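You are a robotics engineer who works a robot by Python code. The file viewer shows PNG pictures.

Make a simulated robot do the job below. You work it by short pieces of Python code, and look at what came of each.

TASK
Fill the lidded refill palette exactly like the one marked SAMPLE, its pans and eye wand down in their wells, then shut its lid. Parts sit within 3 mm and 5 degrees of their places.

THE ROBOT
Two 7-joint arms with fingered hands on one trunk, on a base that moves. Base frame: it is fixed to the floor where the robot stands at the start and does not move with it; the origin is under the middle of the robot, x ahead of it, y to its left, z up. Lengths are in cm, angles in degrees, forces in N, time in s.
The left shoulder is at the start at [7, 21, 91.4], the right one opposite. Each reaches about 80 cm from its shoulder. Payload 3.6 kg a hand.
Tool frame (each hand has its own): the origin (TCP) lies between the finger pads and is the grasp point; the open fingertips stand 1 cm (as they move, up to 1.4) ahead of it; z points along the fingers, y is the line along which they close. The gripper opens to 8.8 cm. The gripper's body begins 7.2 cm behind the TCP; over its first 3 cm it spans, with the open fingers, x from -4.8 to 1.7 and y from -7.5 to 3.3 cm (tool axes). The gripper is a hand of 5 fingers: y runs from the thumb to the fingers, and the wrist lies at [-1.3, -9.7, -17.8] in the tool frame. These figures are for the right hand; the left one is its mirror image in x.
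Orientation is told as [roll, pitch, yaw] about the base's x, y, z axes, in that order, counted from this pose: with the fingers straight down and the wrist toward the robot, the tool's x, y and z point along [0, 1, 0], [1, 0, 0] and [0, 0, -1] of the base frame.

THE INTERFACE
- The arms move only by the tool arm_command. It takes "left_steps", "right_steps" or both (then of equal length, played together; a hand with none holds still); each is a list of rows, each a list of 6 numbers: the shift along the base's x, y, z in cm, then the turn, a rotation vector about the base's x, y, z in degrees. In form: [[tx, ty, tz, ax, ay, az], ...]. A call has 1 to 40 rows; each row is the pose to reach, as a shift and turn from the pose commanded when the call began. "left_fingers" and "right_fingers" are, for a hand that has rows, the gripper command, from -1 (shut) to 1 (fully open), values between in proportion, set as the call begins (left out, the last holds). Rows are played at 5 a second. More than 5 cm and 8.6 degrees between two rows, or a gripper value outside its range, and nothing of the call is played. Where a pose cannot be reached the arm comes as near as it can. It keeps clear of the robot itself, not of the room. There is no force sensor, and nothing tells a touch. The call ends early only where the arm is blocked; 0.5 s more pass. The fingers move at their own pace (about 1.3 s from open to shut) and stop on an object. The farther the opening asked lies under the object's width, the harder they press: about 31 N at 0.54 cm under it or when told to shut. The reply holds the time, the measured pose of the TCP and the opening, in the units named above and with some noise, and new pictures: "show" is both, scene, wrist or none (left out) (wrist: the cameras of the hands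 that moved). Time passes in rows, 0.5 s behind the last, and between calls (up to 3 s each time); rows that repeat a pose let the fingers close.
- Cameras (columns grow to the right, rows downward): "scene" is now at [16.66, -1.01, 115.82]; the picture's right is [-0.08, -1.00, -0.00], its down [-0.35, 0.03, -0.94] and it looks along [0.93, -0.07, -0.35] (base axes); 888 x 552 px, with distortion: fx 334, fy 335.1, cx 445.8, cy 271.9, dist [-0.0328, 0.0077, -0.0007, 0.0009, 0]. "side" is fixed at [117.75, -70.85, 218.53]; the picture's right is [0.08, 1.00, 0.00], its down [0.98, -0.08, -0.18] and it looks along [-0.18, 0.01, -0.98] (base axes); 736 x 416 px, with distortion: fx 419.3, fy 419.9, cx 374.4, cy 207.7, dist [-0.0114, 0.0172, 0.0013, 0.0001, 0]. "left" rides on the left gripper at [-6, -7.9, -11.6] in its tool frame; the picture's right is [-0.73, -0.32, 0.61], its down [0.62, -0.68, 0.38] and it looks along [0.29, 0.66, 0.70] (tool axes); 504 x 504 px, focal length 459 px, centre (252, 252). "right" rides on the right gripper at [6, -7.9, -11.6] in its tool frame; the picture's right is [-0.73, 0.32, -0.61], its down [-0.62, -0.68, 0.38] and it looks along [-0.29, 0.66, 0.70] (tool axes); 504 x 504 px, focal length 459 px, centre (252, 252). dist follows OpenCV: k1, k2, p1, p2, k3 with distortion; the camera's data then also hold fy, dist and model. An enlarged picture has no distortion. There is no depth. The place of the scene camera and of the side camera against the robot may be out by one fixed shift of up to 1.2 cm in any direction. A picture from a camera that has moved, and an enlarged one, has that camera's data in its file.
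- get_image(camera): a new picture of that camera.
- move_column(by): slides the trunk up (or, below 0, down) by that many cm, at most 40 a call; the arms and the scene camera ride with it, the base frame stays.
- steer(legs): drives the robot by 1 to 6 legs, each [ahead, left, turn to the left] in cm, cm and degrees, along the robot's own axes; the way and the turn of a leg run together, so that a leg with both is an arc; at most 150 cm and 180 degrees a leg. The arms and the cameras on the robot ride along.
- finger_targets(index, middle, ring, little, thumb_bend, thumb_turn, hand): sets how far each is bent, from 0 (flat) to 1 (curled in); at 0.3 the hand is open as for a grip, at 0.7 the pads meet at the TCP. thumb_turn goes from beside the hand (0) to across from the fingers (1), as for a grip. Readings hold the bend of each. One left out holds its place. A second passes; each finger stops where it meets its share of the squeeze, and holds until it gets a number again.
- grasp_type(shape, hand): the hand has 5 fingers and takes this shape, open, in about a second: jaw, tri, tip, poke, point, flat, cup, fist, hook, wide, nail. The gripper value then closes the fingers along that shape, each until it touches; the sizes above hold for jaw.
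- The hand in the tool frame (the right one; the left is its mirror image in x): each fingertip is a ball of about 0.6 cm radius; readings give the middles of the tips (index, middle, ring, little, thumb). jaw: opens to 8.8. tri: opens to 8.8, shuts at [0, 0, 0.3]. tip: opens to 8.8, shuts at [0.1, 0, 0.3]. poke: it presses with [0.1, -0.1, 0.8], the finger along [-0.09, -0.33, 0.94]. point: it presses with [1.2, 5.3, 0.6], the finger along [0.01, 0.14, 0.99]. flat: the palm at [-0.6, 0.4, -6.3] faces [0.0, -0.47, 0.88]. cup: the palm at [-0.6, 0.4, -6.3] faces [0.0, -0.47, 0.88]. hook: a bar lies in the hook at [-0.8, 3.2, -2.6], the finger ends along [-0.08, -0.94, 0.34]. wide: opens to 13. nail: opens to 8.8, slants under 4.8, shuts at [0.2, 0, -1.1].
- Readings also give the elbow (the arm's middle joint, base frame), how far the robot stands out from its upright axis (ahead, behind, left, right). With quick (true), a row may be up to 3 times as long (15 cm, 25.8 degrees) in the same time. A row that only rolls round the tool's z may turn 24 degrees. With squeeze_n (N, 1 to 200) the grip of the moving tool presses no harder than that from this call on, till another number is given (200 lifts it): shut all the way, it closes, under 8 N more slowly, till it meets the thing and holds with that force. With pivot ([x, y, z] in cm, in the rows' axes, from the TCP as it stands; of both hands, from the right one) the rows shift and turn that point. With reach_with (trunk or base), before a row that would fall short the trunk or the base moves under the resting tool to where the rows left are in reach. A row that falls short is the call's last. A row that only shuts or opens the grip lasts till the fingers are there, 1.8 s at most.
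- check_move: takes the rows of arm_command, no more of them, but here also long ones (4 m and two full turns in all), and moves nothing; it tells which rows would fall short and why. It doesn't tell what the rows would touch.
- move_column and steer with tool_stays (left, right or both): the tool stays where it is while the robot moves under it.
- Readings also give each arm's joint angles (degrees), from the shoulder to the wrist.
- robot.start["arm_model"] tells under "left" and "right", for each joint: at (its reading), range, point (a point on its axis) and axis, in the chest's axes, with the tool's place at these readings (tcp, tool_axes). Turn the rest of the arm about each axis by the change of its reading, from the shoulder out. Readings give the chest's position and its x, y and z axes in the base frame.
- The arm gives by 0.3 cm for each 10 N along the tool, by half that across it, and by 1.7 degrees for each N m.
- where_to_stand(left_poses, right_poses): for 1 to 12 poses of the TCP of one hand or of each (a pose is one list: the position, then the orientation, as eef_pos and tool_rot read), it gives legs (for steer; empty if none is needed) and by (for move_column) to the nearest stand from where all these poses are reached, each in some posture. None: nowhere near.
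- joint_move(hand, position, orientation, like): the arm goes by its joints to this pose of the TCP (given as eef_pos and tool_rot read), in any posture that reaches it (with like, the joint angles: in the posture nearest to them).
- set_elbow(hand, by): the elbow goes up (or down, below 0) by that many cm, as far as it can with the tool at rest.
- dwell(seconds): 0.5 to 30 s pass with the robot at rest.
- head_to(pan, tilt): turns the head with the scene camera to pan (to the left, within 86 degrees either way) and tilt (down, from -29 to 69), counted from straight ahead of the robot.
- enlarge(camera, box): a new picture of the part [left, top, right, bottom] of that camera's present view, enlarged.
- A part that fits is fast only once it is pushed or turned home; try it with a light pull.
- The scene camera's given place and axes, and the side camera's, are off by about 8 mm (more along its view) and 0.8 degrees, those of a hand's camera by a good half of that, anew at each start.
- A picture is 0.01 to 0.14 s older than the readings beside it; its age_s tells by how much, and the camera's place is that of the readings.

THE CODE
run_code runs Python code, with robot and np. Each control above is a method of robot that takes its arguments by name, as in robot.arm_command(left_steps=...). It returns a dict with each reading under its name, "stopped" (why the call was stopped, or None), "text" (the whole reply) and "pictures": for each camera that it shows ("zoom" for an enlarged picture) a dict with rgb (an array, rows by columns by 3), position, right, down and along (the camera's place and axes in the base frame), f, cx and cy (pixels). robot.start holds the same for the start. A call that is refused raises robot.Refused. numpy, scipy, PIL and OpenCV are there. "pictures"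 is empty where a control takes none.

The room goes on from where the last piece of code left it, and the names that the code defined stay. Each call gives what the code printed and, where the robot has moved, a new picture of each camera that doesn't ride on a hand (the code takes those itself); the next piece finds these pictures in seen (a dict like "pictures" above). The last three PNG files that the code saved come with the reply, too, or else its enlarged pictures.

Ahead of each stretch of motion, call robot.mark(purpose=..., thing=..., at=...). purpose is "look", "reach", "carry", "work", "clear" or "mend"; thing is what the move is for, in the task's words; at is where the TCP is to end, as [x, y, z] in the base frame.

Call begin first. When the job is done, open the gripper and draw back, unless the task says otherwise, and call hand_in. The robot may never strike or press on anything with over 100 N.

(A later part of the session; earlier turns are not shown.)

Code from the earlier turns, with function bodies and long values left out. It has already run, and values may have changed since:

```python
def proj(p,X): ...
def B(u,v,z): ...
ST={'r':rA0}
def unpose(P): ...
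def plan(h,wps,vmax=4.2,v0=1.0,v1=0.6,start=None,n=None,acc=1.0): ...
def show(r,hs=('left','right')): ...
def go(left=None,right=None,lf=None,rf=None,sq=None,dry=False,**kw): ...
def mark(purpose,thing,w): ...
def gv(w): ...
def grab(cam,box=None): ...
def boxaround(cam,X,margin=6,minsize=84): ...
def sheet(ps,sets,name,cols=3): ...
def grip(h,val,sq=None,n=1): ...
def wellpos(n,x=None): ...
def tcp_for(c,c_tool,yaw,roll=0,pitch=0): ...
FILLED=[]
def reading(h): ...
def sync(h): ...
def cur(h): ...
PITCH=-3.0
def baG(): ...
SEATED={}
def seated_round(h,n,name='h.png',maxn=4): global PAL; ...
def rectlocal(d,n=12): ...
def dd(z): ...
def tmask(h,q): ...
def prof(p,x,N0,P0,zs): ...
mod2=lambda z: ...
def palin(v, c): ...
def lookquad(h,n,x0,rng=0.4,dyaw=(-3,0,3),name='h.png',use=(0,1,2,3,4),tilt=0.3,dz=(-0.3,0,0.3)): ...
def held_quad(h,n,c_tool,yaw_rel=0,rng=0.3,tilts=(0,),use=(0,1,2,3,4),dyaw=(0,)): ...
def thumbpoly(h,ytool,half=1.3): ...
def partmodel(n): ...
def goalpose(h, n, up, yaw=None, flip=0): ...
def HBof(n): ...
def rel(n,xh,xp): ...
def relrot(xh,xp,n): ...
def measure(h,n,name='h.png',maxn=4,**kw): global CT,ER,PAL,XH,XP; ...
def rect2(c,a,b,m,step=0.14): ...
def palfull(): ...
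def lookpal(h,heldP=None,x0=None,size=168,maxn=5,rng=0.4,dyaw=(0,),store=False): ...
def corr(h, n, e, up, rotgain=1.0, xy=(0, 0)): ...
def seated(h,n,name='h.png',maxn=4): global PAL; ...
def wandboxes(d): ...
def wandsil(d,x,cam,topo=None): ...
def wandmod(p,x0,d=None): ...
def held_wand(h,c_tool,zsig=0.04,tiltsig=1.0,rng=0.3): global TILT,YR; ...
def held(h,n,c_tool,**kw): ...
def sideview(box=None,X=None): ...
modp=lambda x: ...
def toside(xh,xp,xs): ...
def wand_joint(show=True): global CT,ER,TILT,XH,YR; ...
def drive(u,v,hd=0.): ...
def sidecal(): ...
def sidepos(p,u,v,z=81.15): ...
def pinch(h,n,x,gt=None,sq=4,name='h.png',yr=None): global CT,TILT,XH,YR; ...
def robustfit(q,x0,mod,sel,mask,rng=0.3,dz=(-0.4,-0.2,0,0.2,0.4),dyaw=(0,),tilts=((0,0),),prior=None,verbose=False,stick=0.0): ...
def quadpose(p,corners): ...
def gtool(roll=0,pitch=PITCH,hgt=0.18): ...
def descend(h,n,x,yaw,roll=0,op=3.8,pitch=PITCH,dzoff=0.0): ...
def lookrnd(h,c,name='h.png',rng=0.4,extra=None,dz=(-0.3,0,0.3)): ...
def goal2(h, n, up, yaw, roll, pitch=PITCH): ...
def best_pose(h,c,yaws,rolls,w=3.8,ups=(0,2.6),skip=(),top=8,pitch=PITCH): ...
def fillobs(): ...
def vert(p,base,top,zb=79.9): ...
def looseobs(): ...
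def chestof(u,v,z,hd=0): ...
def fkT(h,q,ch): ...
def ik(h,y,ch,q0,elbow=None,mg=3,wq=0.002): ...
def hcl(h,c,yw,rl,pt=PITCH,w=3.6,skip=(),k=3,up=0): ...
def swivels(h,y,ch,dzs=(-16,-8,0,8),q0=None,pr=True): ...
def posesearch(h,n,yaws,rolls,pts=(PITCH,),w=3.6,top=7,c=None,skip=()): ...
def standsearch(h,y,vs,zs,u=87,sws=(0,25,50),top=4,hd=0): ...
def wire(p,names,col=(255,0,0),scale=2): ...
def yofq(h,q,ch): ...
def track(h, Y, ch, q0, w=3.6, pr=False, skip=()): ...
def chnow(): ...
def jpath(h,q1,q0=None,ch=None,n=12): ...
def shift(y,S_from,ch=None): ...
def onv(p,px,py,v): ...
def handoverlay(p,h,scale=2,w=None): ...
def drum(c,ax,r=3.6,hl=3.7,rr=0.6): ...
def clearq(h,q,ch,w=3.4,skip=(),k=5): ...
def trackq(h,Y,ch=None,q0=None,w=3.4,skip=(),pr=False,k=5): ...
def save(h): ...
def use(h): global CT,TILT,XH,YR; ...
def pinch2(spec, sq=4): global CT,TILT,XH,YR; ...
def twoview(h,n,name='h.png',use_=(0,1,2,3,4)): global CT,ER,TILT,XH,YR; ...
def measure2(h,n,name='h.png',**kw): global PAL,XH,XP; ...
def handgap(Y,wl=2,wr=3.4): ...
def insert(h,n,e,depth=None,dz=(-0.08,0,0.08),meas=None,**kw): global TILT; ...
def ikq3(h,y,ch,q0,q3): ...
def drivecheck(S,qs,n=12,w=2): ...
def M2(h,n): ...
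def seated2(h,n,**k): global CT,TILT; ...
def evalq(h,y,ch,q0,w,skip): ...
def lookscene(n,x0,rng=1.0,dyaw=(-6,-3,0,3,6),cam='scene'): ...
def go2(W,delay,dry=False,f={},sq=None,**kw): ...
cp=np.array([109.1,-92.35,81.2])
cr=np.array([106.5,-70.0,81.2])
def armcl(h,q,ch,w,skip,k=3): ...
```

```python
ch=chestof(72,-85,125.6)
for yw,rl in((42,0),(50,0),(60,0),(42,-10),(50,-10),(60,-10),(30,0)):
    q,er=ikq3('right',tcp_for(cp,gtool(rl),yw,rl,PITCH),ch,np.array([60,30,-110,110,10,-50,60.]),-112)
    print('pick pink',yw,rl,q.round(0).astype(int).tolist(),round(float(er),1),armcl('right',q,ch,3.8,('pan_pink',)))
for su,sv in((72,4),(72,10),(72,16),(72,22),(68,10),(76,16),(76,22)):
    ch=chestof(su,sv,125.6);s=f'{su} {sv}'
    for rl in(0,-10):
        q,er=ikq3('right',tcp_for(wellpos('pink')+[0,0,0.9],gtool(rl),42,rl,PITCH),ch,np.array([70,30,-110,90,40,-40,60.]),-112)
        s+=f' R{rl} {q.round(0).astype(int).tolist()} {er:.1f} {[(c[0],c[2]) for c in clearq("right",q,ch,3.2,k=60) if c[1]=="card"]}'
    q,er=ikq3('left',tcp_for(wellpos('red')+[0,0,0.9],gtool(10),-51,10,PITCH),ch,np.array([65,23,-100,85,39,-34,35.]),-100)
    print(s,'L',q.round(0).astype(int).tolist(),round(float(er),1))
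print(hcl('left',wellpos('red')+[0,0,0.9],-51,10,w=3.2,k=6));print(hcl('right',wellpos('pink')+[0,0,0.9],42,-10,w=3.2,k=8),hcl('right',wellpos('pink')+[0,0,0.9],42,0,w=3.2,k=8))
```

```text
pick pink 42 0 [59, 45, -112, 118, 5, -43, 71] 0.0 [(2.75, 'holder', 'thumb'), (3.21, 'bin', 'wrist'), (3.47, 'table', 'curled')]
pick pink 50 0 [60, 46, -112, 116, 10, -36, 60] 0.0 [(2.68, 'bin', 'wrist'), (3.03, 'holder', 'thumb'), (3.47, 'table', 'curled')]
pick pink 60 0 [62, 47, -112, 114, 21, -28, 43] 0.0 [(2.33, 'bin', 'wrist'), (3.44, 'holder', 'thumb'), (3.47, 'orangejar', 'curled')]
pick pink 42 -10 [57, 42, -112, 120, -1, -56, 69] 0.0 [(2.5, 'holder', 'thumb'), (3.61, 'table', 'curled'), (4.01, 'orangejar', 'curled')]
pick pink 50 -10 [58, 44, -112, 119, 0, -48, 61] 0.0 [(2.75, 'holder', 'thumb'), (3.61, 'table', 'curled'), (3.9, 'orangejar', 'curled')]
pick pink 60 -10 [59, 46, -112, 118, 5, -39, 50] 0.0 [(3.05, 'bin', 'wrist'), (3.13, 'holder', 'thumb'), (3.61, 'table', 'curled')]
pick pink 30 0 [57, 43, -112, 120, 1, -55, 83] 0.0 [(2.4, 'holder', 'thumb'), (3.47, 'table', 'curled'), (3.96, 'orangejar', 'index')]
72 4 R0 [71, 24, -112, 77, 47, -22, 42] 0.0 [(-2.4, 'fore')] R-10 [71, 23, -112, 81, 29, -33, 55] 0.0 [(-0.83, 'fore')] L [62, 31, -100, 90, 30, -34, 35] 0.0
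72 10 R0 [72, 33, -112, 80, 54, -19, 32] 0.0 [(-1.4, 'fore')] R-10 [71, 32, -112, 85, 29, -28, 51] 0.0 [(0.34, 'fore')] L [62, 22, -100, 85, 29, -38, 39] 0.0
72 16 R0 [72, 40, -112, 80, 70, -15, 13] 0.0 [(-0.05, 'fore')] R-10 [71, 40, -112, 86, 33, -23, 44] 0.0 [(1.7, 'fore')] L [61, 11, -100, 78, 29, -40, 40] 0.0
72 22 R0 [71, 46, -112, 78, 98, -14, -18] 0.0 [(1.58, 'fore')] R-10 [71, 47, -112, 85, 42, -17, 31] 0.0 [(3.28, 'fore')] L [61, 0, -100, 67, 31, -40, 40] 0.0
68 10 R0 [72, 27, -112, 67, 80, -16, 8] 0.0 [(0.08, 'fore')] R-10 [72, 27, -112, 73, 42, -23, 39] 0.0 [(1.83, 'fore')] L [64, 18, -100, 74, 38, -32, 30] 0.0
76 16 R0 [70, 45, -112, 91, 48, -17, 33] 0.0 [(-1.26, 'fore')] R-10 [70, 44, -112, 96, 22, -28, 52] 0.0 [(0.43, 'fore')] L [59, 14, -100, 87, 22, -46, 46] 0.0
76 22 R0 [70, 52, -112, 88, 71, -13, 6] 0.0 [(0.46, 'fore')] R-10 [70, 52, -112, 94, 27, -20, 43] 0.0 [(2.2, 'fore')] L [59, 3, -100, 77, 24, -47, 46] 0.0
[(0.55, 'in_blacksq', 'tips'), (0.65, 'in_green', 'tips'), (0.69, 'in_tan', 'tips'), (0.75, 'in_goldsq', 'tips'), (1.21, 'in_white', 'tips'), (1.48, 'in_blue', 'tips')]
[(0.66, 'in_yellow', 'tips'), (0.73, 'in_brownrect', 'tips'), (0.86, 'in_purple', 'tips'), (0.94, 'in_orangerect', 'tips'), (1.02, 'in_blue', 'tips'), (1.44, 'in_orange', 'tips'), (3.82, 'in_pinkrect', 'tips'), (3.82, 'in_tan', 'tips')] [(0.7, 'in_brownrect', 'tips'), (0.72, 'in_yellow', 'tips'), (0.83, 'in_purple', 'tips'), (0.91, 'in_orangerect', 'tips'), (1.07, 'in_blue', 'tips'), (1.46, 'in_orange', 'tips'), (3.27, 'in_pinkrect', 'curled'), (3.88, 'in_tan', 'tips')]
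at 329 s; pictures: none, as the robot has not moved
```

```python
for su,sv,cz in((72,16,125.6),(70,18,125.6),(72,22,125.6),(72,16,131),(74,20,131)):
    ch=chestof(su,sv,cz)
    for yw,rl in((40,-10),(40,-18),(40,-25),(-45,0),(-45,15)):
        s=f'{su} {sv} {cz} yaw {yw} roll {rl}'
        for q3 in(-108,-120):
            q,er=ikq3('right',tcp_for(wellpos('pink')+[0,0,0.9],gtool(rl),yw,rl,PITCH),ch,np.array([70,30,-110,90,40,-40,60.]) if yw>0 else np.array([70,30,-110,90,20,-70,140.]),q3)
            s+=f' | {q.round(0).astype(int).tolist()} {er:.1f} {[c[0] for c in clearq("right",q,ch,3.2,k=60) if c[1]=="card"]}'
        print(s)
    q,er=ikq3('left',tcp_for(wellpos('red')+[0,0,0.9],gtool(10),-51,10,PITCH),ch,np.array([65,23,-100,85,39,-34,35.]),-100);print('   L',q.round(0).astype(int).tolist(),round(float(er),1))
ch=chestof(72,-85,125.6)
for yw,rl in((50,-18),(60,-18),(55,-25)):
    q,er=ikq3('right',tcp_for(cp,gtool(rl),yw,rl,PITCH),ch,np.array([60,30,-110,110,10,-50,60.]),-112)
    print('pick pink',yw,rl,q.round(0).astype(int).tolist(),round(float(er),1),armcl('right',q,ch,3.8,('pan_pink',)))
print({n:(v[0],round(float(v[2]))) for n,v in SEATED.items()})
```

```text
72 16 125.6 yaw 40 roll -10 | [68, 40, -108, 86, 32, -26, 43] 0.0 [1.85] | [76, 38, -120, 86, 25, -22, 58] 0.0 [2.17]
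72 16 125.6 yaw 40 roll -18 | [67, 39, -108, 90, 18, -34, 51] 0.0 [2.96] | [75, 37, -120, 90, 14, -32, 63] 0.0 [3.23]
72 16 125.6 yaw 40 roll -25 | [66, 38, -108, 91, 10, -42, 54] 0.0 [3.86] | [74, 35, -120, 91, 8, -40, 65] 0.0 [4.11]
72 16 125.6 yaw -45 roll 0 | [69, 23, -108, 79, 35, -79, 122] 0.0 [6.15] | [76, 20, -120, 79, 43, -74, 128] 0.0 [7.49]
72 16 125.6 yaw -45 roll 15 | [66, 30, -108, 88, 23, -71, 136] 0.0 [5.14] | [74, 27, -120, 88, 28, -68, 143] 0.0 [5.64]
   L [61, 11, -100, 78, 29, -40, 40] 0.0
70 18 125.6 yaw 40 roll -10 | [69, 40, -108, 81, 41, -22, 34] 0.0 [2.96] | [76, 38, -120, 81, 33, -18, 49] 0.0 [3.27]
70 18 125.6 yaw 40 roll -18 | [68, 40, -108, 85, 22, -29, 46] 0.0 [4.29] | [75, 37, -120, 85, 18, -27, 60] 0.0 [4.55]
70 18 125.6 yaw 40 roll -25 | [67, 39, -108, 87, 12, -37, 51] 0.0 [5.16] | [74, 36, -120, 87, 10, -35, 63] 0.0 [5.46]
70 18 125.6 yaw -45 roll 0 | [69, 23, -108, 75, 36, -75, 119] 0.0 [7.98] | [76, 21, -120, 75, 44, -71, 125] 0.0 [9.05]
70 18 125.6 yaw -45 roll 15 | [67, 31, -108, 84, 24, -67, 133] 0.0 [6.81] | [75, 28, -120, 84, 29, -64, 141] 0.0 [7.34]
   L [62, 6, -100, 69, 34, -37, 36] 0.0
72 22 125.6 yaw 40 roll -10 | [68, 47, -108, 85, 40, -19, 32] 0.0 [3.44] | [76, 45, -120, 85, 31, -16, 48] 0.0 [3.66]
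72 22 125.6 yaw 40 roll -18 | [67, 47, -108, 89, 20, -27, 46] 0.0 [4.77] | [75, 44, -120, 89, 14, -25, 60] 0.0 [4.97]
72 22 125.6 yaw 40 roll -25 | [66, 46, -108, 92, 9, -34, 52] 0.0 [5.66] | [74, 43, -120, 92, 5, -34, 63] 0.0 [5.85]
72 22 125.6 yaw -45 roll 0 | [69, 31, -108, 83, 33, -75, 120] 0.0 [7.89] | [76, 29, -120, 83, 40, -71, 126] 0.0 [8.89]
72 22 125.6 yaw -45 roll 15 | [66, 39, -108, 90, 21, -66, 133] 0.0 [7.12] | [74, 36, -120, 90, 25, -63, 141] 0.0 [7.48]
   L [61, 0, -100, 67, 31, -40, 40] 0.0
72 16 131 yaw 40 roll -10 | [62, 35, -108, 76, 25, -20, 48] 0.0 [2.85] | [69, 33, -120, 76, 15, -18, 67] 0.0 [3.13]
72 16 131 yaw 40 roll -18 | [61, 35, -108, 79, 10, -29, 56] 0.0 [4.13] | [68, 32, -120, 79, 6, -28, 71] 0.0 [4.32]
72 16 131 yaw 40 roll -25 | [60, 33, -108, 81, 2, -37, 59] 0.0 [5.09] | [67, 31, -120, 81, 1, -36, 71] 0.0 [5.34]
72 16 131 yaw -45 roll 0 | [62, 18, -108, 68, 32, -73, 122] 0.0 [8.34] | [68, 16, -120, 68, 40, -69, 128] 0.0 [9.49]
72 16 131 yaw -45 roll 15 | [60, 26, -108, 77, 19, -66, 137] 0.0 [6.9] | [67, 23, -120, 77, 24, -63, 145] 0.0 [7.37]
   L [55, 8, -100, 66, 26, -33, 39] 0.0
74 20 131 yaw 40 roll -10 | [61, 42, -108, 81, 21, -18, 49] 0.0 [3.22] | [68, 40, -120, 81, 9, -16, 69] 0.0 [3.42]
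74 20 131 yaw 40 roll -18 | [60, 42, -108, 84, 6, -27, 58] 0.0 [4.52] | [67, 39, -120, 84, 0, -27, 72] 0.0 [4.62]
74 20 131 yaw 40 roll -25 | [58, 41, -108, 86, -2, -35, 61] 0.0 [5.45] | [66, 38, -120, 86, -4, -36, 72] 0.0 [5.59]
74 20 131 yaw -45 roll 0 | [62, 26, -108, 76, 29, -74, 124] 0.0 [8.05] | [69, 24, -120, 76, 35, -70, 130] 0.0 [9.24]
74 20 131 yaw -45 roll 15 | [59, 34, -108, 84, 15, -65, 138] 0.0 [7.01] | [67, 31, -120, 84, 20, -63, 146] 0.0 [7.37]
   L [54, 2, -100, 64, 22, -36, 42] 0.0
pick pink 50 -18 [55, 41, -112, 120, -6, -58, 60] 0.0 [(2.53, 'holder', 'thumb'), (3.66, 'table', 'curled'), (4.11, 'orangejar', 'curled')]
pick pink 60 -18 [56, 44, -112, 120, -4, -48, 52] 0.0 [(2.87, 'holder', 'thumb'), (3.66, 'table', 'curled'), (3.67, 'bin', 'wrist')]
pick pink 55 -25 [53, 41, -112, 120, -11, -61, 55] 0.0 [(2.48, 'holder', 'thumb'), (3.64, 'table', 'curled'), (3.67, 'bin', 'fore')]
{'orange': ('right', 5), 'pinkrect': ('left', 0), 'orangerect': ('left', 0), 'silversq': ('left', 1), 'purple': ('left', 0), 'tan': ('left', -50), 'blue': ('left', -45), 'brown': ('left', -48), 'white': ('left', -45), 'goldsq': ('right', -1), 'green': ('left', -50), 'brownrect': ('left', -91), 'blacksq': ('right', -1)}
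at 329 s; pictures: none, as the robot has not moved
```

```python
S=chestof(72,-85,125.6);c0=chnow()
pr=unpose(cur('right'))
wr=[(pr[0],pr[1],85.5,pr[3],-1.8,-2),(118,6,93,10,-1,-3),(112.5,0.5,101,28,0,-3),(109.5,-3,104,38,0,-3)]
wl=[(116,25,104.8,-67,5,-3),(108,20,104,-60,10,-3)]
Y=go(left=wl,right=wr,dry=True,v0=0.7)
qr=trackq('right',Y['right'],w=3.3,skip=('in_blacksq',),pr=True);ql=trackq('left',Y['left'],w=5.8,pr=True);handgap(Y,5.8,3.3)
drivecheck(S,{'left':ql,'right':qr},n=40,w=4)
yl0=yofq('left',ql,S);yr0=yofq('right',qr,S);print(yl0,yr0)
hl=tcp_for(cr+[0,0,2.6],gtool(10),-60,10,PITCH);hr=tcp_for(cp+[0,0,2.6],gtool(0),38,0,PITCH)
Yl=plan('left',[hl],start=yl0);Yr=plan('right',[hr],start=yr0,n=len(Yl))
trackq('left',Yl,S,ql,w=3.8,skip=('pan_red',),pr=True);trackq('right',Yr,S,qr,w=3.8,skip=('pan_pink',),pr=True);handgap({'left':Yl,'right':Yr},3.8,3.8)
```

```text
der); short by 1.3 cm and 2.0 degrees; the last pose is in reach with the trunk moved by 5.0 cm; with reach_with the robot looks for a place from which the rows are in reach)
0 [120.5   8.3  82.8  -0.6  -1.8  -2. ] [71, 9, -116, 91, 27, -73, 109] 0.0 [(2.1, 'in_goldsq', 'tips'), (2.16, 'in_silversq', 'tips'), (2.35, 'in_tan', 'tips')]
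1 [120.5   8.3  84.3  -0.6  -1.8  -2. ] [72, 9, -115, 93, 28, -74, 109] 0.0 [(2.75, 'in_goldsq', 'tips'), (2.79, 'in_silversq', 'tips'), (3.01, 'in_tan', 'tips')]
2 [120.4   8.2  86.7  -0.1  -1.8  -2.1] [75, 11, -114, 97, 30, -76, 108] 0.0 [(4.55, 'in_silversq', 'tips'), (4.61, 'in_goldsq', 'tips'), (4.79, 'in_tan', 'tips')]
3 [119.5   7.4  89.7   3.8  -1.5  -2.6] [79, 15, -114, 105, 31, -77, 106] 0.0 [(6.82, 'card', 'fore'), (7.18, 'in_silversq', 'tips'), (7.51, 'in_tan', 'tips')]
4 [118.1   6.1  92.9   9.8  -1.   -3. ] [83, 20, -114, 115, 31, -75, 103] 0.0 [(8.54, 'card', 'fore'), (9.0, 'palette', 'tips'), (9.0, 'table', 'tips')]
5 [116.4   4.5  95.8  15.5  -0.6  -3. ] [88, 26, -113, 123, 32, -73, 99] 0.0 [(9.0, 'palette', 'tips'), (9.0, 'table', 'tips'), (10.55, 'card', 'fore')]
6 [114.6   2.7  98.5  21.4  -0.2  -3. ] [92, 32, -114, 131, 33, -70, 94] 0.0 [(9.0, 'palette', 'tips'), (9.0, 'table', 'tips'), (12.72, 'card', 'fore')]
7 [112.8   0.8 100.7  27.   -0.   -3. ] [96, 38, -114, 137, 35, -66, 89] 0.0 [(9.0, 'palette', 'tips'), (9.0, 'table', 'tips'), (14.22, 'card', 'palm')]
8 [111.4  -0.7 102.2  31.6   0.   -3. ] [99, 44, -115, 141, 37, -62, 83] 0.0 [(9.0, 'palette', 'tips'), (9.0, 'table', 'tips'), (13.52, 'card', 'palm')]
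9 [110.4  -1.9 103.2  35.    0.   -3. ] [102, 48, -116, 143, 41, -58, 78] 0.32 [(9.0, 'palette', 'tips'), (9.0, 'table', 'tips'), (13.04, 'card', 'curled')]
10 [109.8  -2.7 103.8  37.1   0.   -3. ] [104, 50, -116, 143, 44, -55, 73] 0.91 [(9.0, 'palette', 'tips'), (9.0, 'table', 'tips'), (12.57, 'card', 'curled')]
11 [109.5  -3.  104.   38.    0.   -3. ] [104, 51, -116, 143, 46, -54, 70] 1.15 [(9.0, 'palette', 'tips'), (9.0, 'table', 'tips'), (12.36, 'card', 'curled')]
right 12 worst [(2.1, 'in_goldsq', 'tips', 0), (2.16, 'in_silversq', 'tips', 0), (2.35, 'in_tan', 'tips', 0), (2.41, 'in_green', 'tips', 0), (2.86, 'palette', 'curled', 0)] end q [104, 51, -116, 143, 46, -54, 70] [101. -38. 130.]
0 [123.6  30.6 105.  -74.5   0.1  -3.1] [75, 64, -76, 94, 114, -64, -53] 0.0 [(9.0, 'palette', 'tips'), (9.0, 'table', 'tips'), (19.41, 'greydiv', 'tips')]
1 [122.8  29.9 105.  -73.7   0.6  -3.1] [75, 65, -77, 97, 113, -62, -51] 0.0 [(9.0, 'palette', 'tips'), (9.0, 'table', 'tips'), (19.27, 'greydiv', 'tips')]
2 [121.6  29.  105.  -72.5   1.4  -3.1] [75, 67, -77, 102, 111, -59, -47] 0.0 [(9.0, 'palette', 'tips'), (9.0, 'table', 'tips'), (19.12, 'greydiv', 'tips')]
3 [120.   27.8 104.9 -70.9   2.4  -3. ] [75, 69, -78, 109, 107, -56, -41] 0.0 [(9.0, 'palette', 'tips'), (9.0, 'table', 'tips'), (19.03, 'greydiv', 'tips')]
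4 [117.8  26.3 104.9 -68.7   3.8  -3. ] [74, 72, -79, 117, 100, -52, -32] 0.0 [(9.0, 'palette', 'tips'), (9.0, 'table', 'tips'), (18.97, 'greydiv', 'tips')]
5 [115.5  24.7 104.8 -66.6   5.3  -3. ] [74, 74, -79, 125, 92, -49, -21] 0.0 [(9.0, 'palette', 'tips'), (9.0, 'table', 'tips'), (18.9, 'greydiv', 'tips')]
6 [113.4  23.3 104.6 -64.6   6.7  -3. ] [73, 75, -80, 132, 83, -48, -11] 0.0 [(9.0, 'palette', 'tips'), (9.0, 'table', 'tips'), (18.99, 'greydiv', 'tips')]
7 [111.5  22.1 104.4 -63.    7.8  -3. ] [72, 76, -80, 138, 75, -48, -2] 0.0 [(9.0, 'palette', 'tips'), (9.0, 'table', 'tips'), (19.27, 'greydiv', 'tips')]
8 [110.1  21.3 104.3 -61.8   8.7  -3. ] [71, 76, -80, 142, 68, -49, 5] 0.0 [(9.0, 'palette', 'tips'), (9.0, 'table', 'tips'), (19.34, 'tray', 'tips')]
9 [109.1  20.6 104.1 -60.9   9.3  -3. ] [68, 75, -78, 143, 67, -51, 8] 0.64 [(9.0, 'palette', 'tips'), (9.0, 'table', 'tips'), (19.18, 'tray', 'tips')]
10 [108.4  20.2 104.1 -60.3   9.8  -3. ] [63, 74, -73, 143, 67, -52, 8] 1.34 [(9.0, 'palette', 'tips'), (9.0, 'table', 'tips'), (19.05, 'tray', 'tips')]
11 [108.  20. 104. -60.  10.  -3.] [59, 73, -68, 143, 66, -54, 7] 1.7 [(9.0, 'palette', 'tips'), (9.0, 'table', 'tips'), (18.99, 'tray', 'tips')]
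left 12 worst [(9.0, 'palette', 'tips', 0), (9.0, 'table', 'tips', 0), (18.9, 'greydiv', 'tips', 5), (18.99, 'tray', 'tips', 11), (20.16, 'pinkdiv', 'tips', 2)] end q [59, 73, -68, 143, 66, -54, 7] [ 90.  55. 121.]
gap between hands 13.5 4
left while driving [(3.71, 'card', 'tips'), (3.72, 'card', 'tips'), (3.74, 'card', 'tips')]
right while driving [(1.96, 'card', 'tips'), (1.96, 'card', 'tips'), (1.97, 'card', 'tips')]
[108.66 -70.   103.72 -62.24   7.39  -2.19] [109.48 -92.95 103.77  37.92   0.89  -1.43]
0 [108.5 -70.  102.8 -62.1   7.5  -2.2] [57, 73, -69, 143, 64, -53, 8] 0.0 [(9.0, 'palette', 'tips'), (9.0, 'table', 'tips'), (9.48, 'card', 'tips')]
1 [108.3 -70.  100.9 -61.9   7.8  -2.3] [55, 73, -71, 143, 59, -51, 9] 0.0 [(9.0, 'palette', 'tips'), (9.0, 'table', 'tips'), (9.06, 'card', 'tips')]
2 [108.  -70.   98.1 -61.6   8.1  -2.4] [50, 72, -73, 142, 52, -48, 10] 0.0 [(8.51, 'card', 'tips'), (9.0, 'palette', 'tips'), (9.0, 'table', 'tips')]
3 [107.6 -70.   94.4 -61.2   8.6  -2.6] [45, 71, -76, 139, 42, -44, 12] 0.0 [(7.93, 'card', 'tips'), (8.3, 'creamtube', 'tips'), (9.0, 'palette', 'tips')]
4 [107.2 -70.   90.8 -60.8   9.1  -2.7] [39, 69, -77, 136, 34, -41, 15] 0.0 [(5.41, 'creamtube', 'tips'), (5.95, 'browntube', 'tips'), (7.57, 'bluebottle', 'tips')]
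5 [106.9 -70.   88.  -60.4   9.5  -2.8] [35, 67, -78, 133, 28, -39, 16] 0.0 [(3.57, 'browntube', 'tips'), (3.86, 'creamtube', 'tips'), (6.01, 'holder', 'tips')]
6 [106.6 -70.   86.  -60.2   9.8  -2.9] [32, 66, -78, 130, 24, -37, 18] 0.0 [(2.36, 'browntube', 'tips'), (3.38, 'creamtube', 'index'), (4.28, 'holder', 'tips')]
7 [106.5 -70.   84.7 -60.1   9.9  -3. ] [31, 65, -78, 128, 21, -36, 19] 0.0 [(2.17, 'browntube', 'tips'), (3.33, 'creamtube', 'index'), (3.35, 'holder', 'tips')]
8 [106.4 -70.   84.1 -60.   10.   -3. ] [30, 64, -78, 127, 20, -35, 19] 0.0 [(2.22, 'browntube', 'tips'), (3.03, 'holder', 'tips'), (3.34, 'creamtube', 'index')]
left 9 worst [(2.17, 'browntube', 'tips', 7), (3.03, 'holder', 'tips', 8), (3.33, 'creamtube', 'index', 7), (5.89, 'bluebottle', 'curled', 8), (5.92, 'card', 'flange', 8)] end q [30, 64, -78, 127, 20, -35, 19] [ 87. -37. 112.]
0 [109.5 -92.9 102.8  37.9   0.8  -1.5] [102, 51, -117, 143, 44, -54, 71] 0.0 [(9.0, 'palette', 'tips'), (9.0, 'table', 'tips'), (14.27, 'bin', 'tips')]
1 [109.4 -92.9 101.   37.9   0.8  -1.7] [99, 51, -118, 142, 39, -54, 72] 0.0 [(9.0, 'palette', 'tips'), (9.0, 'table', 'tips'), (13.2, 'bin', 'tips')]
2 [109.4 -92.8  98.2  37.9   0.6  -1.9] [94, 50, -119, 140, 32, -54, 74] 0.0 [(9.0, 'palette', 'tips'), (9.0, 'table', 'tips'), (11.45, 'greenbottle', 'tips')]
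3 [109.3 -92.7  94.4  38.    0.5  -2.2] [87, 48, -120, 137, 23, -53, 76] 0.0 [(8.54, 'orangejar', 'tips'), (9.0, 'palette', 'tips'), (9.0, 'table', 'tips')]
4 [109.2 -92.6  90.9  38.    0.3  -2.5] [81, 47, -121, 133, 16, -52, 78] 0.0 [(5.9, 'orangejar', 'tips'), (6.84, 'greenbottle', 'curled'), (8.62, 'holder', 'tips')]
5 [109.2 -92.5  88.   38.    0.2  -2.7] [76, 45, -122, 129, 10, -51, 80] 0.0 [(4.64, 'orangejar', 'tips'), (5.76, 'greenbottle', 'curled'), (6.1, 'holder', 'tips')]
6 [109.1 -92.4  86.   38.    0.1  -2.9] [73, 44, -122, 126, 7, -50, 81] 0.0 [(4.21, 'orangejar', 'index'), (4.46, 'holder', 'tips'), (5.53, 'greenbottle', 'curled')]
7 [109.1 -92.4  84.7  38.    0.   -3. ] [71, 44, -122, 124, 5, -49, 82] 0.0 [(3.61, 'holder', 'tips'), (3.95, 'orangejar', 'curled'), (5.41, 'greenbottle', 'curled')]
8 [109.1 -92.4  84.1  38.    0.   -3. ] [70, 43, -122, 123, 4, -49, 82] 0.0 [(3.33, 'holder', 'tips'), (3.9, 'orangejar', 'curled'), (5.34, 'greenbottle', 'palm')]
right 9 worst [(3.33, 'holder', 'tips', 8), (3.9, 'orangejar', 'curled', 8), (5.34, 'greenbottle', 'palm', 8), (5.48, 'bin', 'wrist', 8), (6.07, 'table', 'curled', 8)] end q [70, 43, -122, 123, 4, -49, 82] [ 101. -125.  116.]
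gap between hands 16.6 8
at 329 s; pictures: scene, side
```

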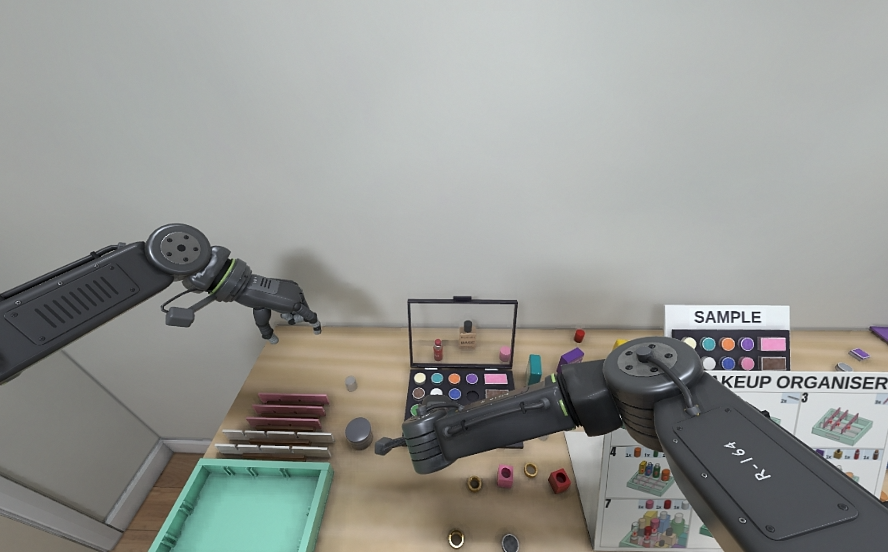

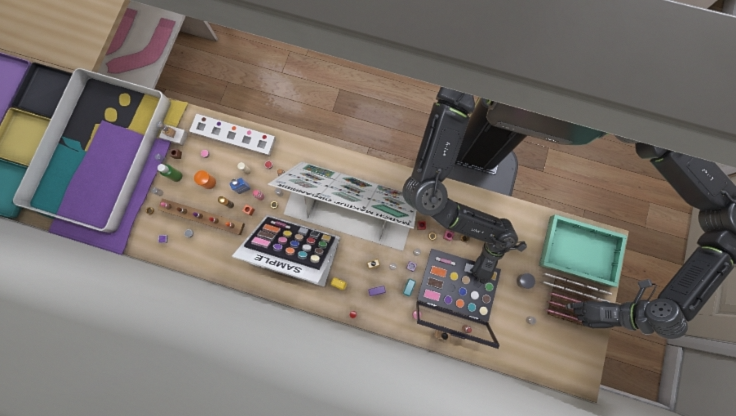

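```python
S=chestof(72,-85,125.6)
wr=[(pr[0],pr[1],85.5,pr[3],-1.8,-2),(121,5.5,93,9,-1,-3),(123.5,-3,101.5,28,0,-3),(126,-11,105,42,0,-3)]
Y=go(right=wr,dry=True,v0=0.7)
qr=trackq('right',Y['right'],w=3.3,skip=('in_blacksq',));ql=np.array(ST['r']['left_joint angles'])
drivecheck(S,{'left':ql,'right':qr},n=40,w=5.8)
yl0=yofq('left',ql,S);yr0=yofq('right',qr,S);print(yl0,yr0)
wl2=[(121.5,-66,104.8,-72,2,-3),(113,-72,100,-65,7,-3),(107.2,-71,92,-61,10,-3),(hl[0],hl[1],87.5,-60,10,-3),hl]
wr2=[(117,-96.5,101.5,40,0,-3),(110,-92.8,94,38,0,-3),(hr[0],hr[1],88,38,0,-3),hr]
Yl=plan('left',wl2,start=yl0);Yr=plan('right',wr2,start=yr0,n=len(Yl))
trackq('left',Yl,S,ql,w=4.5,skip=('pan_red',),pr=True);trackq('right',Yr,S,qr,w=3.8,skip=('pan_pink',),pr=True);handgap({'left':Yl,'right':Yr},3.8,3.8)
```

```text
13 rows; every row is in reach
right 13 worst [(2.1, 'in_goldsq', 'tips', 0), (2.16, 'in_silversq', 'tips', 0), (2.35, 'in_tan', 'tips', 0), (2.41, 'in_green', 'tips', 0), (2.87, 'palette', 'curled', 0)] end q [108, 55, -119, 110, 83, -34, 18] [100. -39. 131.]
left while driving [(3.94, 'card', 'thumb'), (3.96, 'card', 'thumb'), (3.98, 'card', 'thumb')]
right while driving [(4.71, 'card', 'thumb'), (4.73, 'card', 'thumb'), (4.75, 'card', 'thumb')]
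[123.3  -59.37 105.15 -75.72   0.06  -3.2 ] [ 125.03 -101.37  104.96   41.26   -0.05   -3.18]
0 [123.2 -60.3 105.1 -75.3   0.3  -3.2] [75, 63, -76, 94, 114, -64, -52] 0.0 [(4.41, 'card', 'thumb'), (9.0, 'palette', 'tips'), (9.0, 'table', 'tips')]
1 [122.9 -62.3 105.1 -74.3   0.7  -3.1] [76, 63, -77, 98, 111, -61, -48] 0.0 [(4.0, 'card', 'thumb'), (9.0, 'palette', 'tips'), (9.0, 'table', 'tips')]
2 [122.  -65.  104.9 -72.7   1.6  -3. ] [76, 62, -78, 103, 106, -57, -40] 0.0 [(3.59, 'card', 'thumb'), (9.0, 'palette', 'tips'), (9.0, 'table', 'tips')]
3 [119.8 -68.2 104.2 -70.1   3.2  -3. ] [75, 63, -80, 112, 97, -52, -27] 0.0 [(4.87, 'card', 'thumb'), (9.0, 'palette', 'tips'), (9.0, 'table', 'tips')]
4 [116.8 -70.5 102.6 -67.8   4.9  -3. ] [73, 64, -82, 122, 83, -48, -13] 0.0 [(6.6, 'card', 'flange'), (9.0, 'palette', 'tips'), (9.0, 'table', 'tips')]
5 [113.6 -71.9 100.5 -65.5   6.7  -3. ] [69, 65, -83, 130, 68, -47, 1] 0.0 [(7.54, 'card', 'flange'), (9.0, 'palette', 'tips'), (9.0, 'table', 'tips')]
6 [110.7 -71.8  97.7 -63.4   8.3  -3. ] [62, 67, -84, 136, 53, -46, 10] 0.0 [(8.7, 'card', 'flange'), (9.0, 'palette', 'tips'), (9.0, 'table', 'tips')]
7 [108.2 -71.4  94.4 -61.9   9.6  -3. ] [54, 68, -86, 138, 39, -44, 17] 0.0 [(7.74, 'creamtube', 'tips'), (8.11, 'bluecap', 'tips'), (8.78, 'card', 'tips')]
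8 [106.9 -70.8  91.  -60.7  10.   -3. ] [48, 68, -87, 137, 29, -41, 21] 0.0 [(5.0, 'creamtube', 'tips'), (6.32, 'browntube', 'tips'), (7.4, 'bluebottle', 'tips')]
9 [106.4 -70.1  88.2 -60.   10.   -3. ] [43, 68, -88, 134, 23, -38, 23] 0.0 [(3.75, 'creamtube', 'tips'), (3.84, 'browntube', 'tips'), (6.08, 'holder', 'tips')]
10 [106.4 -70.   86.1 -60.   10.   -3. ] [41, 67, -88, 130, 19, -36, 24] 0.0 [(2.45, 'browntube', 'tips'), (3.17, 'creamtube', 'index'), (4.37, 'holder', 'tips')]
11 [106.4 -70.   84.7 -60.   10.   -3. ] [39, 65, -88, 128, 17, -35, 25] 0.0 [(2.13, 'browntube', 'tips'), (3.03, 'creamtube', 'index'), (3.48, 'holder', 'tips')]
12 [106.4 -70.   84.1 -60.   10.   -3. ] [38, 65, -88, 127, 16, -34, 25] 0.0 [(2.13, 'browntube', 'tips'), (3.03, 'creamtube', 'index'), (3.18, 'holder', 'tips')]
left 13 worst [(2.13, 'browntube', 'tips', 11), (3.03, 'creamtube', 'index', 11), (3.18, 'holder', 'tips', 12), (3.59, 'card', 'thumb', 2), (5.89, 'bluebottle', 'curled', 12)] end q [38, 65, -88, 127, 16, -34, 25] [ 89. -37. 113.]
0 [ 124.3 -100.9  104.8   41.2   -0.    -3.2] [108, 55, -119, 112, 80, -34, 21] 0.0 [(9.0, 'palette', 'tips'), (9.0, 'table', 'tips'), (11.25, 'bin', 'tips')]
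1 [ 123.  -100.1  104.4   41.    -0.    -3.1] [107, 55, -119, 115, 75, -35, 27] 0.0 [(9.0, 'palette', 'tips'), (9.0, 'table', 'tips'), (11.16, 'bin', 'tips')]
2 [121.  -98.9 103.7  40.7  -0.   -3.1] [106, 56, -119, 120, 68, -36, 35] 0.0 [(9.0, 'palette', 'tips'), (9.0, 'table', 'tips'), (10.99, 'bin', 'tips')]
3 [118.5 -97.3 102.4  40.3  -0.   -3. ] [103, 56, -117, 125, 58, -39, 45] 0.0 [(9.0, 'palette', 'tips'), (9.0, 'table', 'tips'), (10.75, 'bin', 'tips')]
4 [115.8 -95.8 100.7  39.7   0.   -3. ] [98, 55, -116, 130, 48, -43, 54] 0.0 [(9.0, 'palette', 'tips'), (9.0, 'table', 'tips'), (9.98, 'greenbottle', 'tips')]
5 [113.2 -94.4  98.6  38.9   0.   -3. ] [92, 54, -115, 134, 38, -48, 63] 0.0 [(9.0, 'palette', 'tips'), (9.0, 'table', 'tips'), (9.32, 'greenbottle', 'tips')]
6 [111.  -93.3  96.   38.2   0.   -3. ] [86, 51, -115, 136, 28, -52, 69] 0.0 [(9.0, 'palette', 'tips'), (9.0, 'table', 'tips'), (9.06, 'greenbottle', 'tips')]
7 [109.7 -92.7  92.9  38.    0.   -3. ] [79, 49, -115, 135, 20, -53, 73] 0.0 [(7.12, 'orangejar', 'tips'), (7.92, 'greenbottle', 'curled'), (9.0, 'palette', 'tips')]
8 [109.2 -92.4  89.9  38.    0.   -3. ] [74, 48, -116, 132, 14, -53, 75] 0.0 [(5.34, 'orangejar', 'tips'), (6.48, 'greenbottle', 'curled'), (7.75, 'holder', 'tips')]
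9 [109.1 -92.4  87.5  38.    0.   -3. ] [71, 47, -117, 129, 10, -51, 76] 0.0 [(4.57, 'orangejar', 'tips'), (5.63, 'holder', 'tips'), (5.82, 'greenbottle', 'curled')]
10 [109.1 -92.4  85.8  38.    0.   -3. ] [68, 46, -117, 126, 8, -50, 77] 0.0 [(4.21, 'orangejar', 'index'), (4.28, 'holder', 'tips'), (5.57, 'greenbottle', 'curled')]
11 [109.1 -92.4  84.6  38.    0.   -3. ] [67, 45, -117, 124, 6, -49, 78] 0.0 [(3.58, 'holder', 'tips'), (3.95, 'orangejar', 'curled'), (5.42, 'greenbottle', 'curled')]
12 [109.1 -92.4  84.1  38.    0.   -3. ] [66, 45, -117, 123, 5, -49, 78] 0.0 [(3.33, 'holder', 'tips'), (3.9, 'orangejar', 'curled'), (5.34, 'greenbottle', 'palm')]
right 13 worst [(3.33, 'holder', 'tips', 12), (3.9, 'orangejar', 'curled', 12), (5.34, 'greenbottle', 'palm', 12), (5.52, 'bin', 'wrist', 12), (6.07, 'table', 'curled', 12)] end q [66, 45, -117, 123, 5, -49, 78] [ 100. -126.  115.]
gap between hands 15.2 7
at 329 s; pictures: scene, side
```

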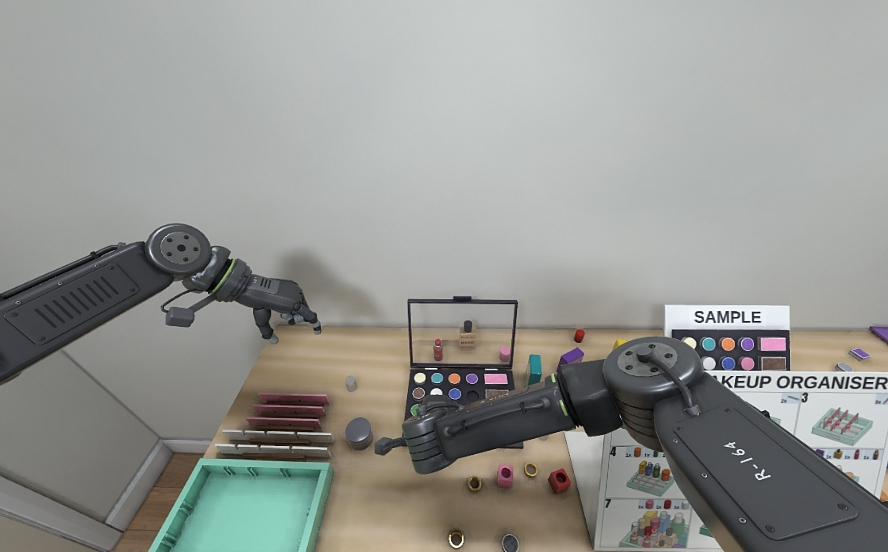

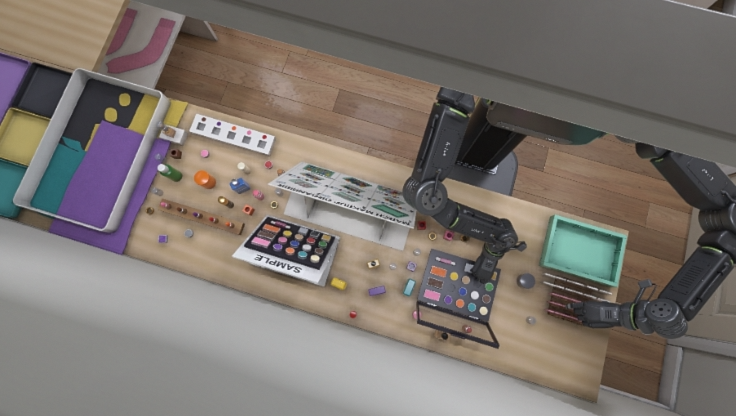

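```python
wl=[(126,20,105.5,-70,2,-3)]
Y=go(left=wl,right=wr,dry=True,v0=0.7);handgap(Y,5,3.3)
mark('clear','black square pan',wr[-1])
r=go(left=wl,right=wr,lf=gv(3.8),v0=0.7)
drivecheck(S,{h:np.array(ST['r'][h+'_joint angles']) for h in('left','right')},n=40,w=4)
z=robot.enlarge(camera='scene',box=[380,285,560,465])
```

```text
13 rows; every row is in reach
gap between hands 16.4 2
left [126.03  19.92 105.42 -70.12   1.71  -2.96] w 3.9 elbow [ 99.97  48.38 122.18] q [79.2, 52.6, -80.3, 98.3, 101.7, -55.7, -31.6]
right [125.78 -10.86 105.08  41.87   0.13  -3.09] w 3.43 elbow [ 99.55 -39.77 130.95] q [110.3, 54.2, -121.4, 111.5, 81.8, -33.4, 21.0]
t 333.3 chest [ 73.13   4.5  125.57] stopped None
left while driving [(5.98, 'card', 'thumb'), (6.0, 'card', 'thumb'), (6.03, 'card', 'thumb')]
right while driving [(4.91, 'card', 'thumb'), (4.93, 'card', 'thumb'), (4.95, 'card', 'thumb')]
at 333 s; pictures: scene, side, 2118_zoom.png
```

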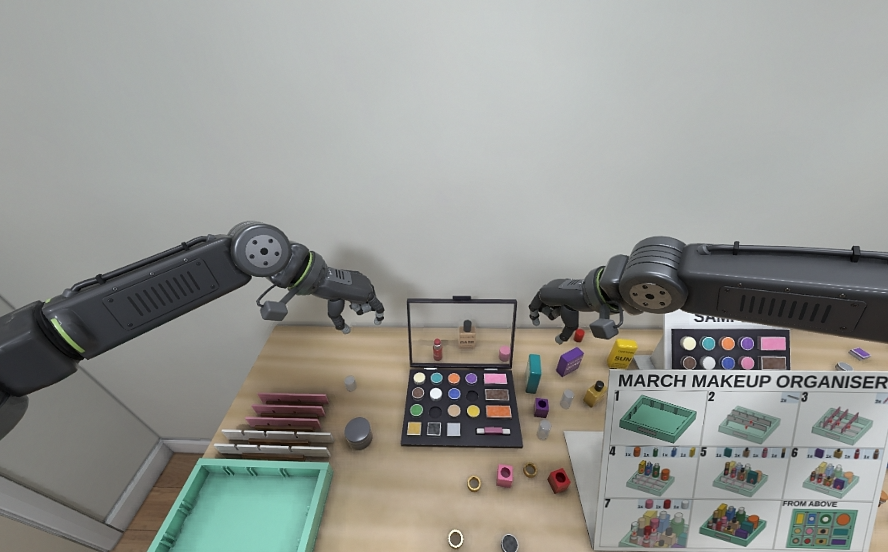

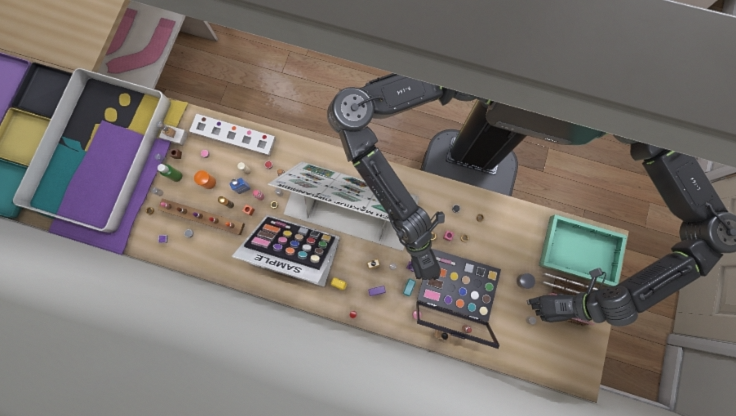

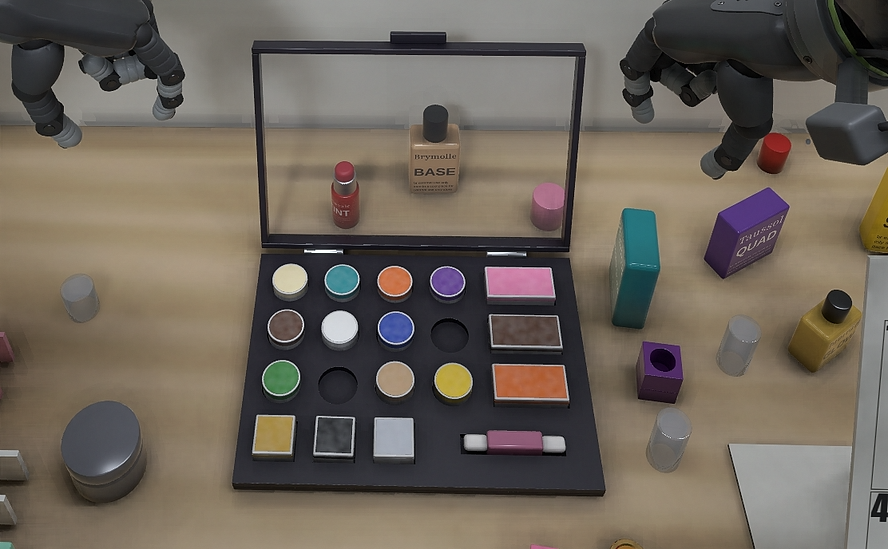

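```python
LIDP={}
tabpts=np.array([B(u,v,z) for u in(139.5,141.8) for v in(0,6) for z in(96.5,99.2)])
for cam in('left','right'):
    LIDP[cam]=grab(cam)
    q=proj(LIDP[cam],tabpts);print(cam,q.min(0),q.max(0))
    if q.min()>0 and q.max()<504: LIDP[cam+'_tab']=grab(cam,boxaround(cam,tabpts,8))
c=proj(grab('scene'),tabpts).mean(0);LIDP['scene_tab']=grab('scene',[c[0]-40,c[1]-25,c[0]+40,c[1]+25])
c=proj(grab('side'),tabpts).mean(0);LIDP['side_tab']=grab('side',[c[0]-53,c[1]-30,c[0]+53,c[1]+30])
sheet([LIDP[k] for k in LIDP if k.startswith(('left','right'))],[[]]*4,'z0.png',cols=2)
mark('reach','red and pink round pans',(125,-70,105.4))
r=drive(72.5,-85.5);show(r,['left','right'])
z=robot.enlarge(camera='scene',box=[260,380,540,552])
```

```text
left [137.86 167.75] [189.19 255.35]
right [228.88 101.3 ] [301.59 192.69]
leg [-0.96, -90.0, -0.74] base [ 71.98 -86.1    0.  ] -0.54 t 338.4 None
left [125.54 -71.63 105.57 -71.21   1.67  -3.02] w 3.9 elbow [100.01 -42.8  122.03] q [79.3, 52.6, -80.3, 98.3, 101.7, -55.8, -31.5]
right [ 124.68 -102.63  105.07   40.93    0.04   -2.97] w 3.43 elbow [  97.82 -130.61  131.34] q [110.3, 54.1, -121.4, 111.3, 82.3, -33.5, 20.4]
t 338.4 chest [ 72.23 -86.1  125.62] stopped None
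at 338 s; pictures: scene, side, z0.png
```

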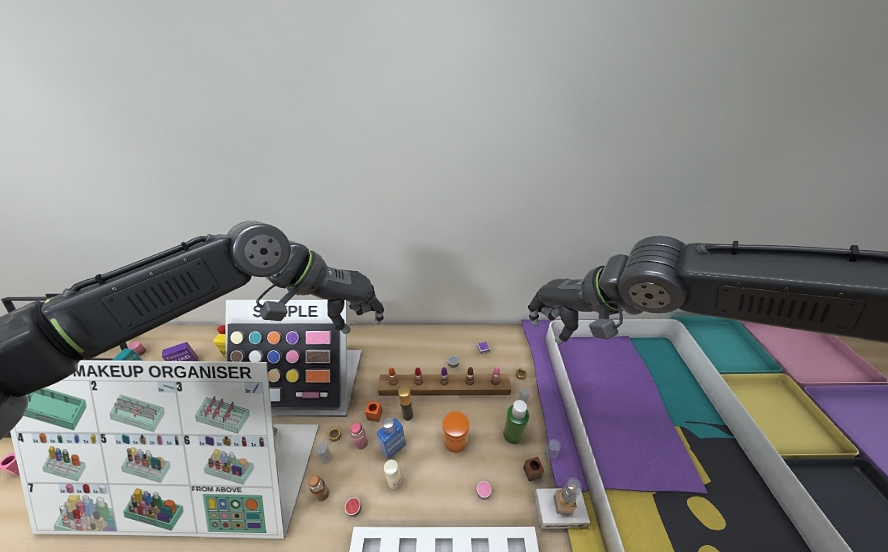

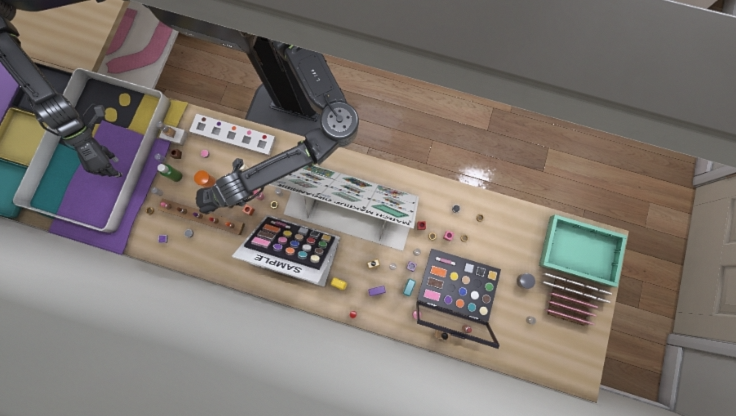

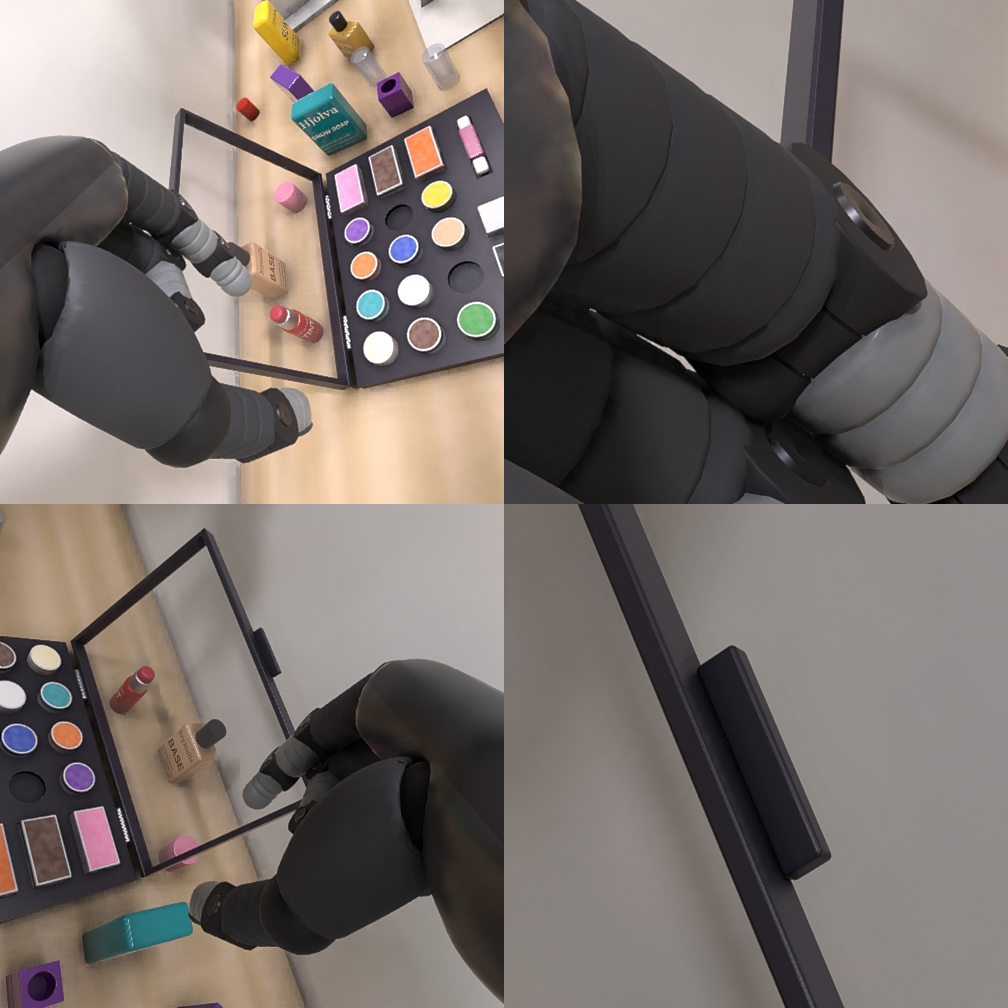

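```python
o=[lookscene('pink',[109.7,-93,81.2,0],rng=0.9),lookscene('red',[107.2,-70.8,81.2,0],rng=0.9)]
q=grab('scene',[280,420,440,520]);wire(q,['browntube','creamtube','holder','card','pan_red','clear4','pinktube','bluebottle'],scale=1).save('z0.png')
q=grab('side',[235,130,320,200]);wire(q,['browntube','creamtube','holder','card','pan_red','clear4'],scale=1).save('z1.png')
wl2=[(120,-73,103.8,-68,4,-3),(113,-73,100,-65,7,-3),(107.4,-71.2,92,-61,10,-3),(hl[0],hl[1],87.5,-60,10,-3),hl]
wr2=[(117,-97,101.5,40,0,-3),(110,-92.8,94,38,0,-3),(hr[0],hr[1],88,38,0,-3),hr]
Y=go(left=wl2,right=wr2,dry=True);trackq('left',Y['left'],w=3.9,skip=('pan_red',));trackq('right',Y['right'],w=3.8,skip=('pan_pink',));handgap(Y,3.9,3.8);print(hl,hr)
```

```text
pink [109.55 -93.15  81.21   0.     0.    -0.01] (60, 33, 0.87)
red [107.22 -70.66  81.2   -0.    -0.    -0.  ] (103, 103, 0.1)
12 rows; every row is in reach
left 12 worst [(2.21, 'browntube', 'tips', 10), (3.05, 'holder', 'tips', 11), (3.3, 'creamtube', 'index', 11), (5.89, 'bluebottle', 'curled', 11), (5.92, 'card', 'flange', 11)] end q [41, 67, -91, 127, 15, -32, 27] [ 89. -38. 115.]
right 12 worst [(3.33, 'holder', 'tips', 11), (3.9, 'orangejar', 'curled', 11), (5.34, 'greenbottle', 'palm', 11), (5.5, 'bin', 'wrist', 11), (6.07, 'table', 'curled', 11)] end q [67, 42, -118, 122, 6, -50, 79] [ 101. -126.  115.]
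gap between hands 15.2 6
(np.float64(106.42190921489), np.float64(-70.03839097025345), np.float64(84.11277577323149), np.float64(-60.0), np.float64(10.0), np.float64(-3.0)) (np.float64(109.09511796808525), np.float64(-92.35381426136314), np.float64(84.12036148650215), np.float64(38.0), np.float64(0.0), np.float64(-3.0))
at 338 s; pictures: scene, side, z0.png, z1.png
```

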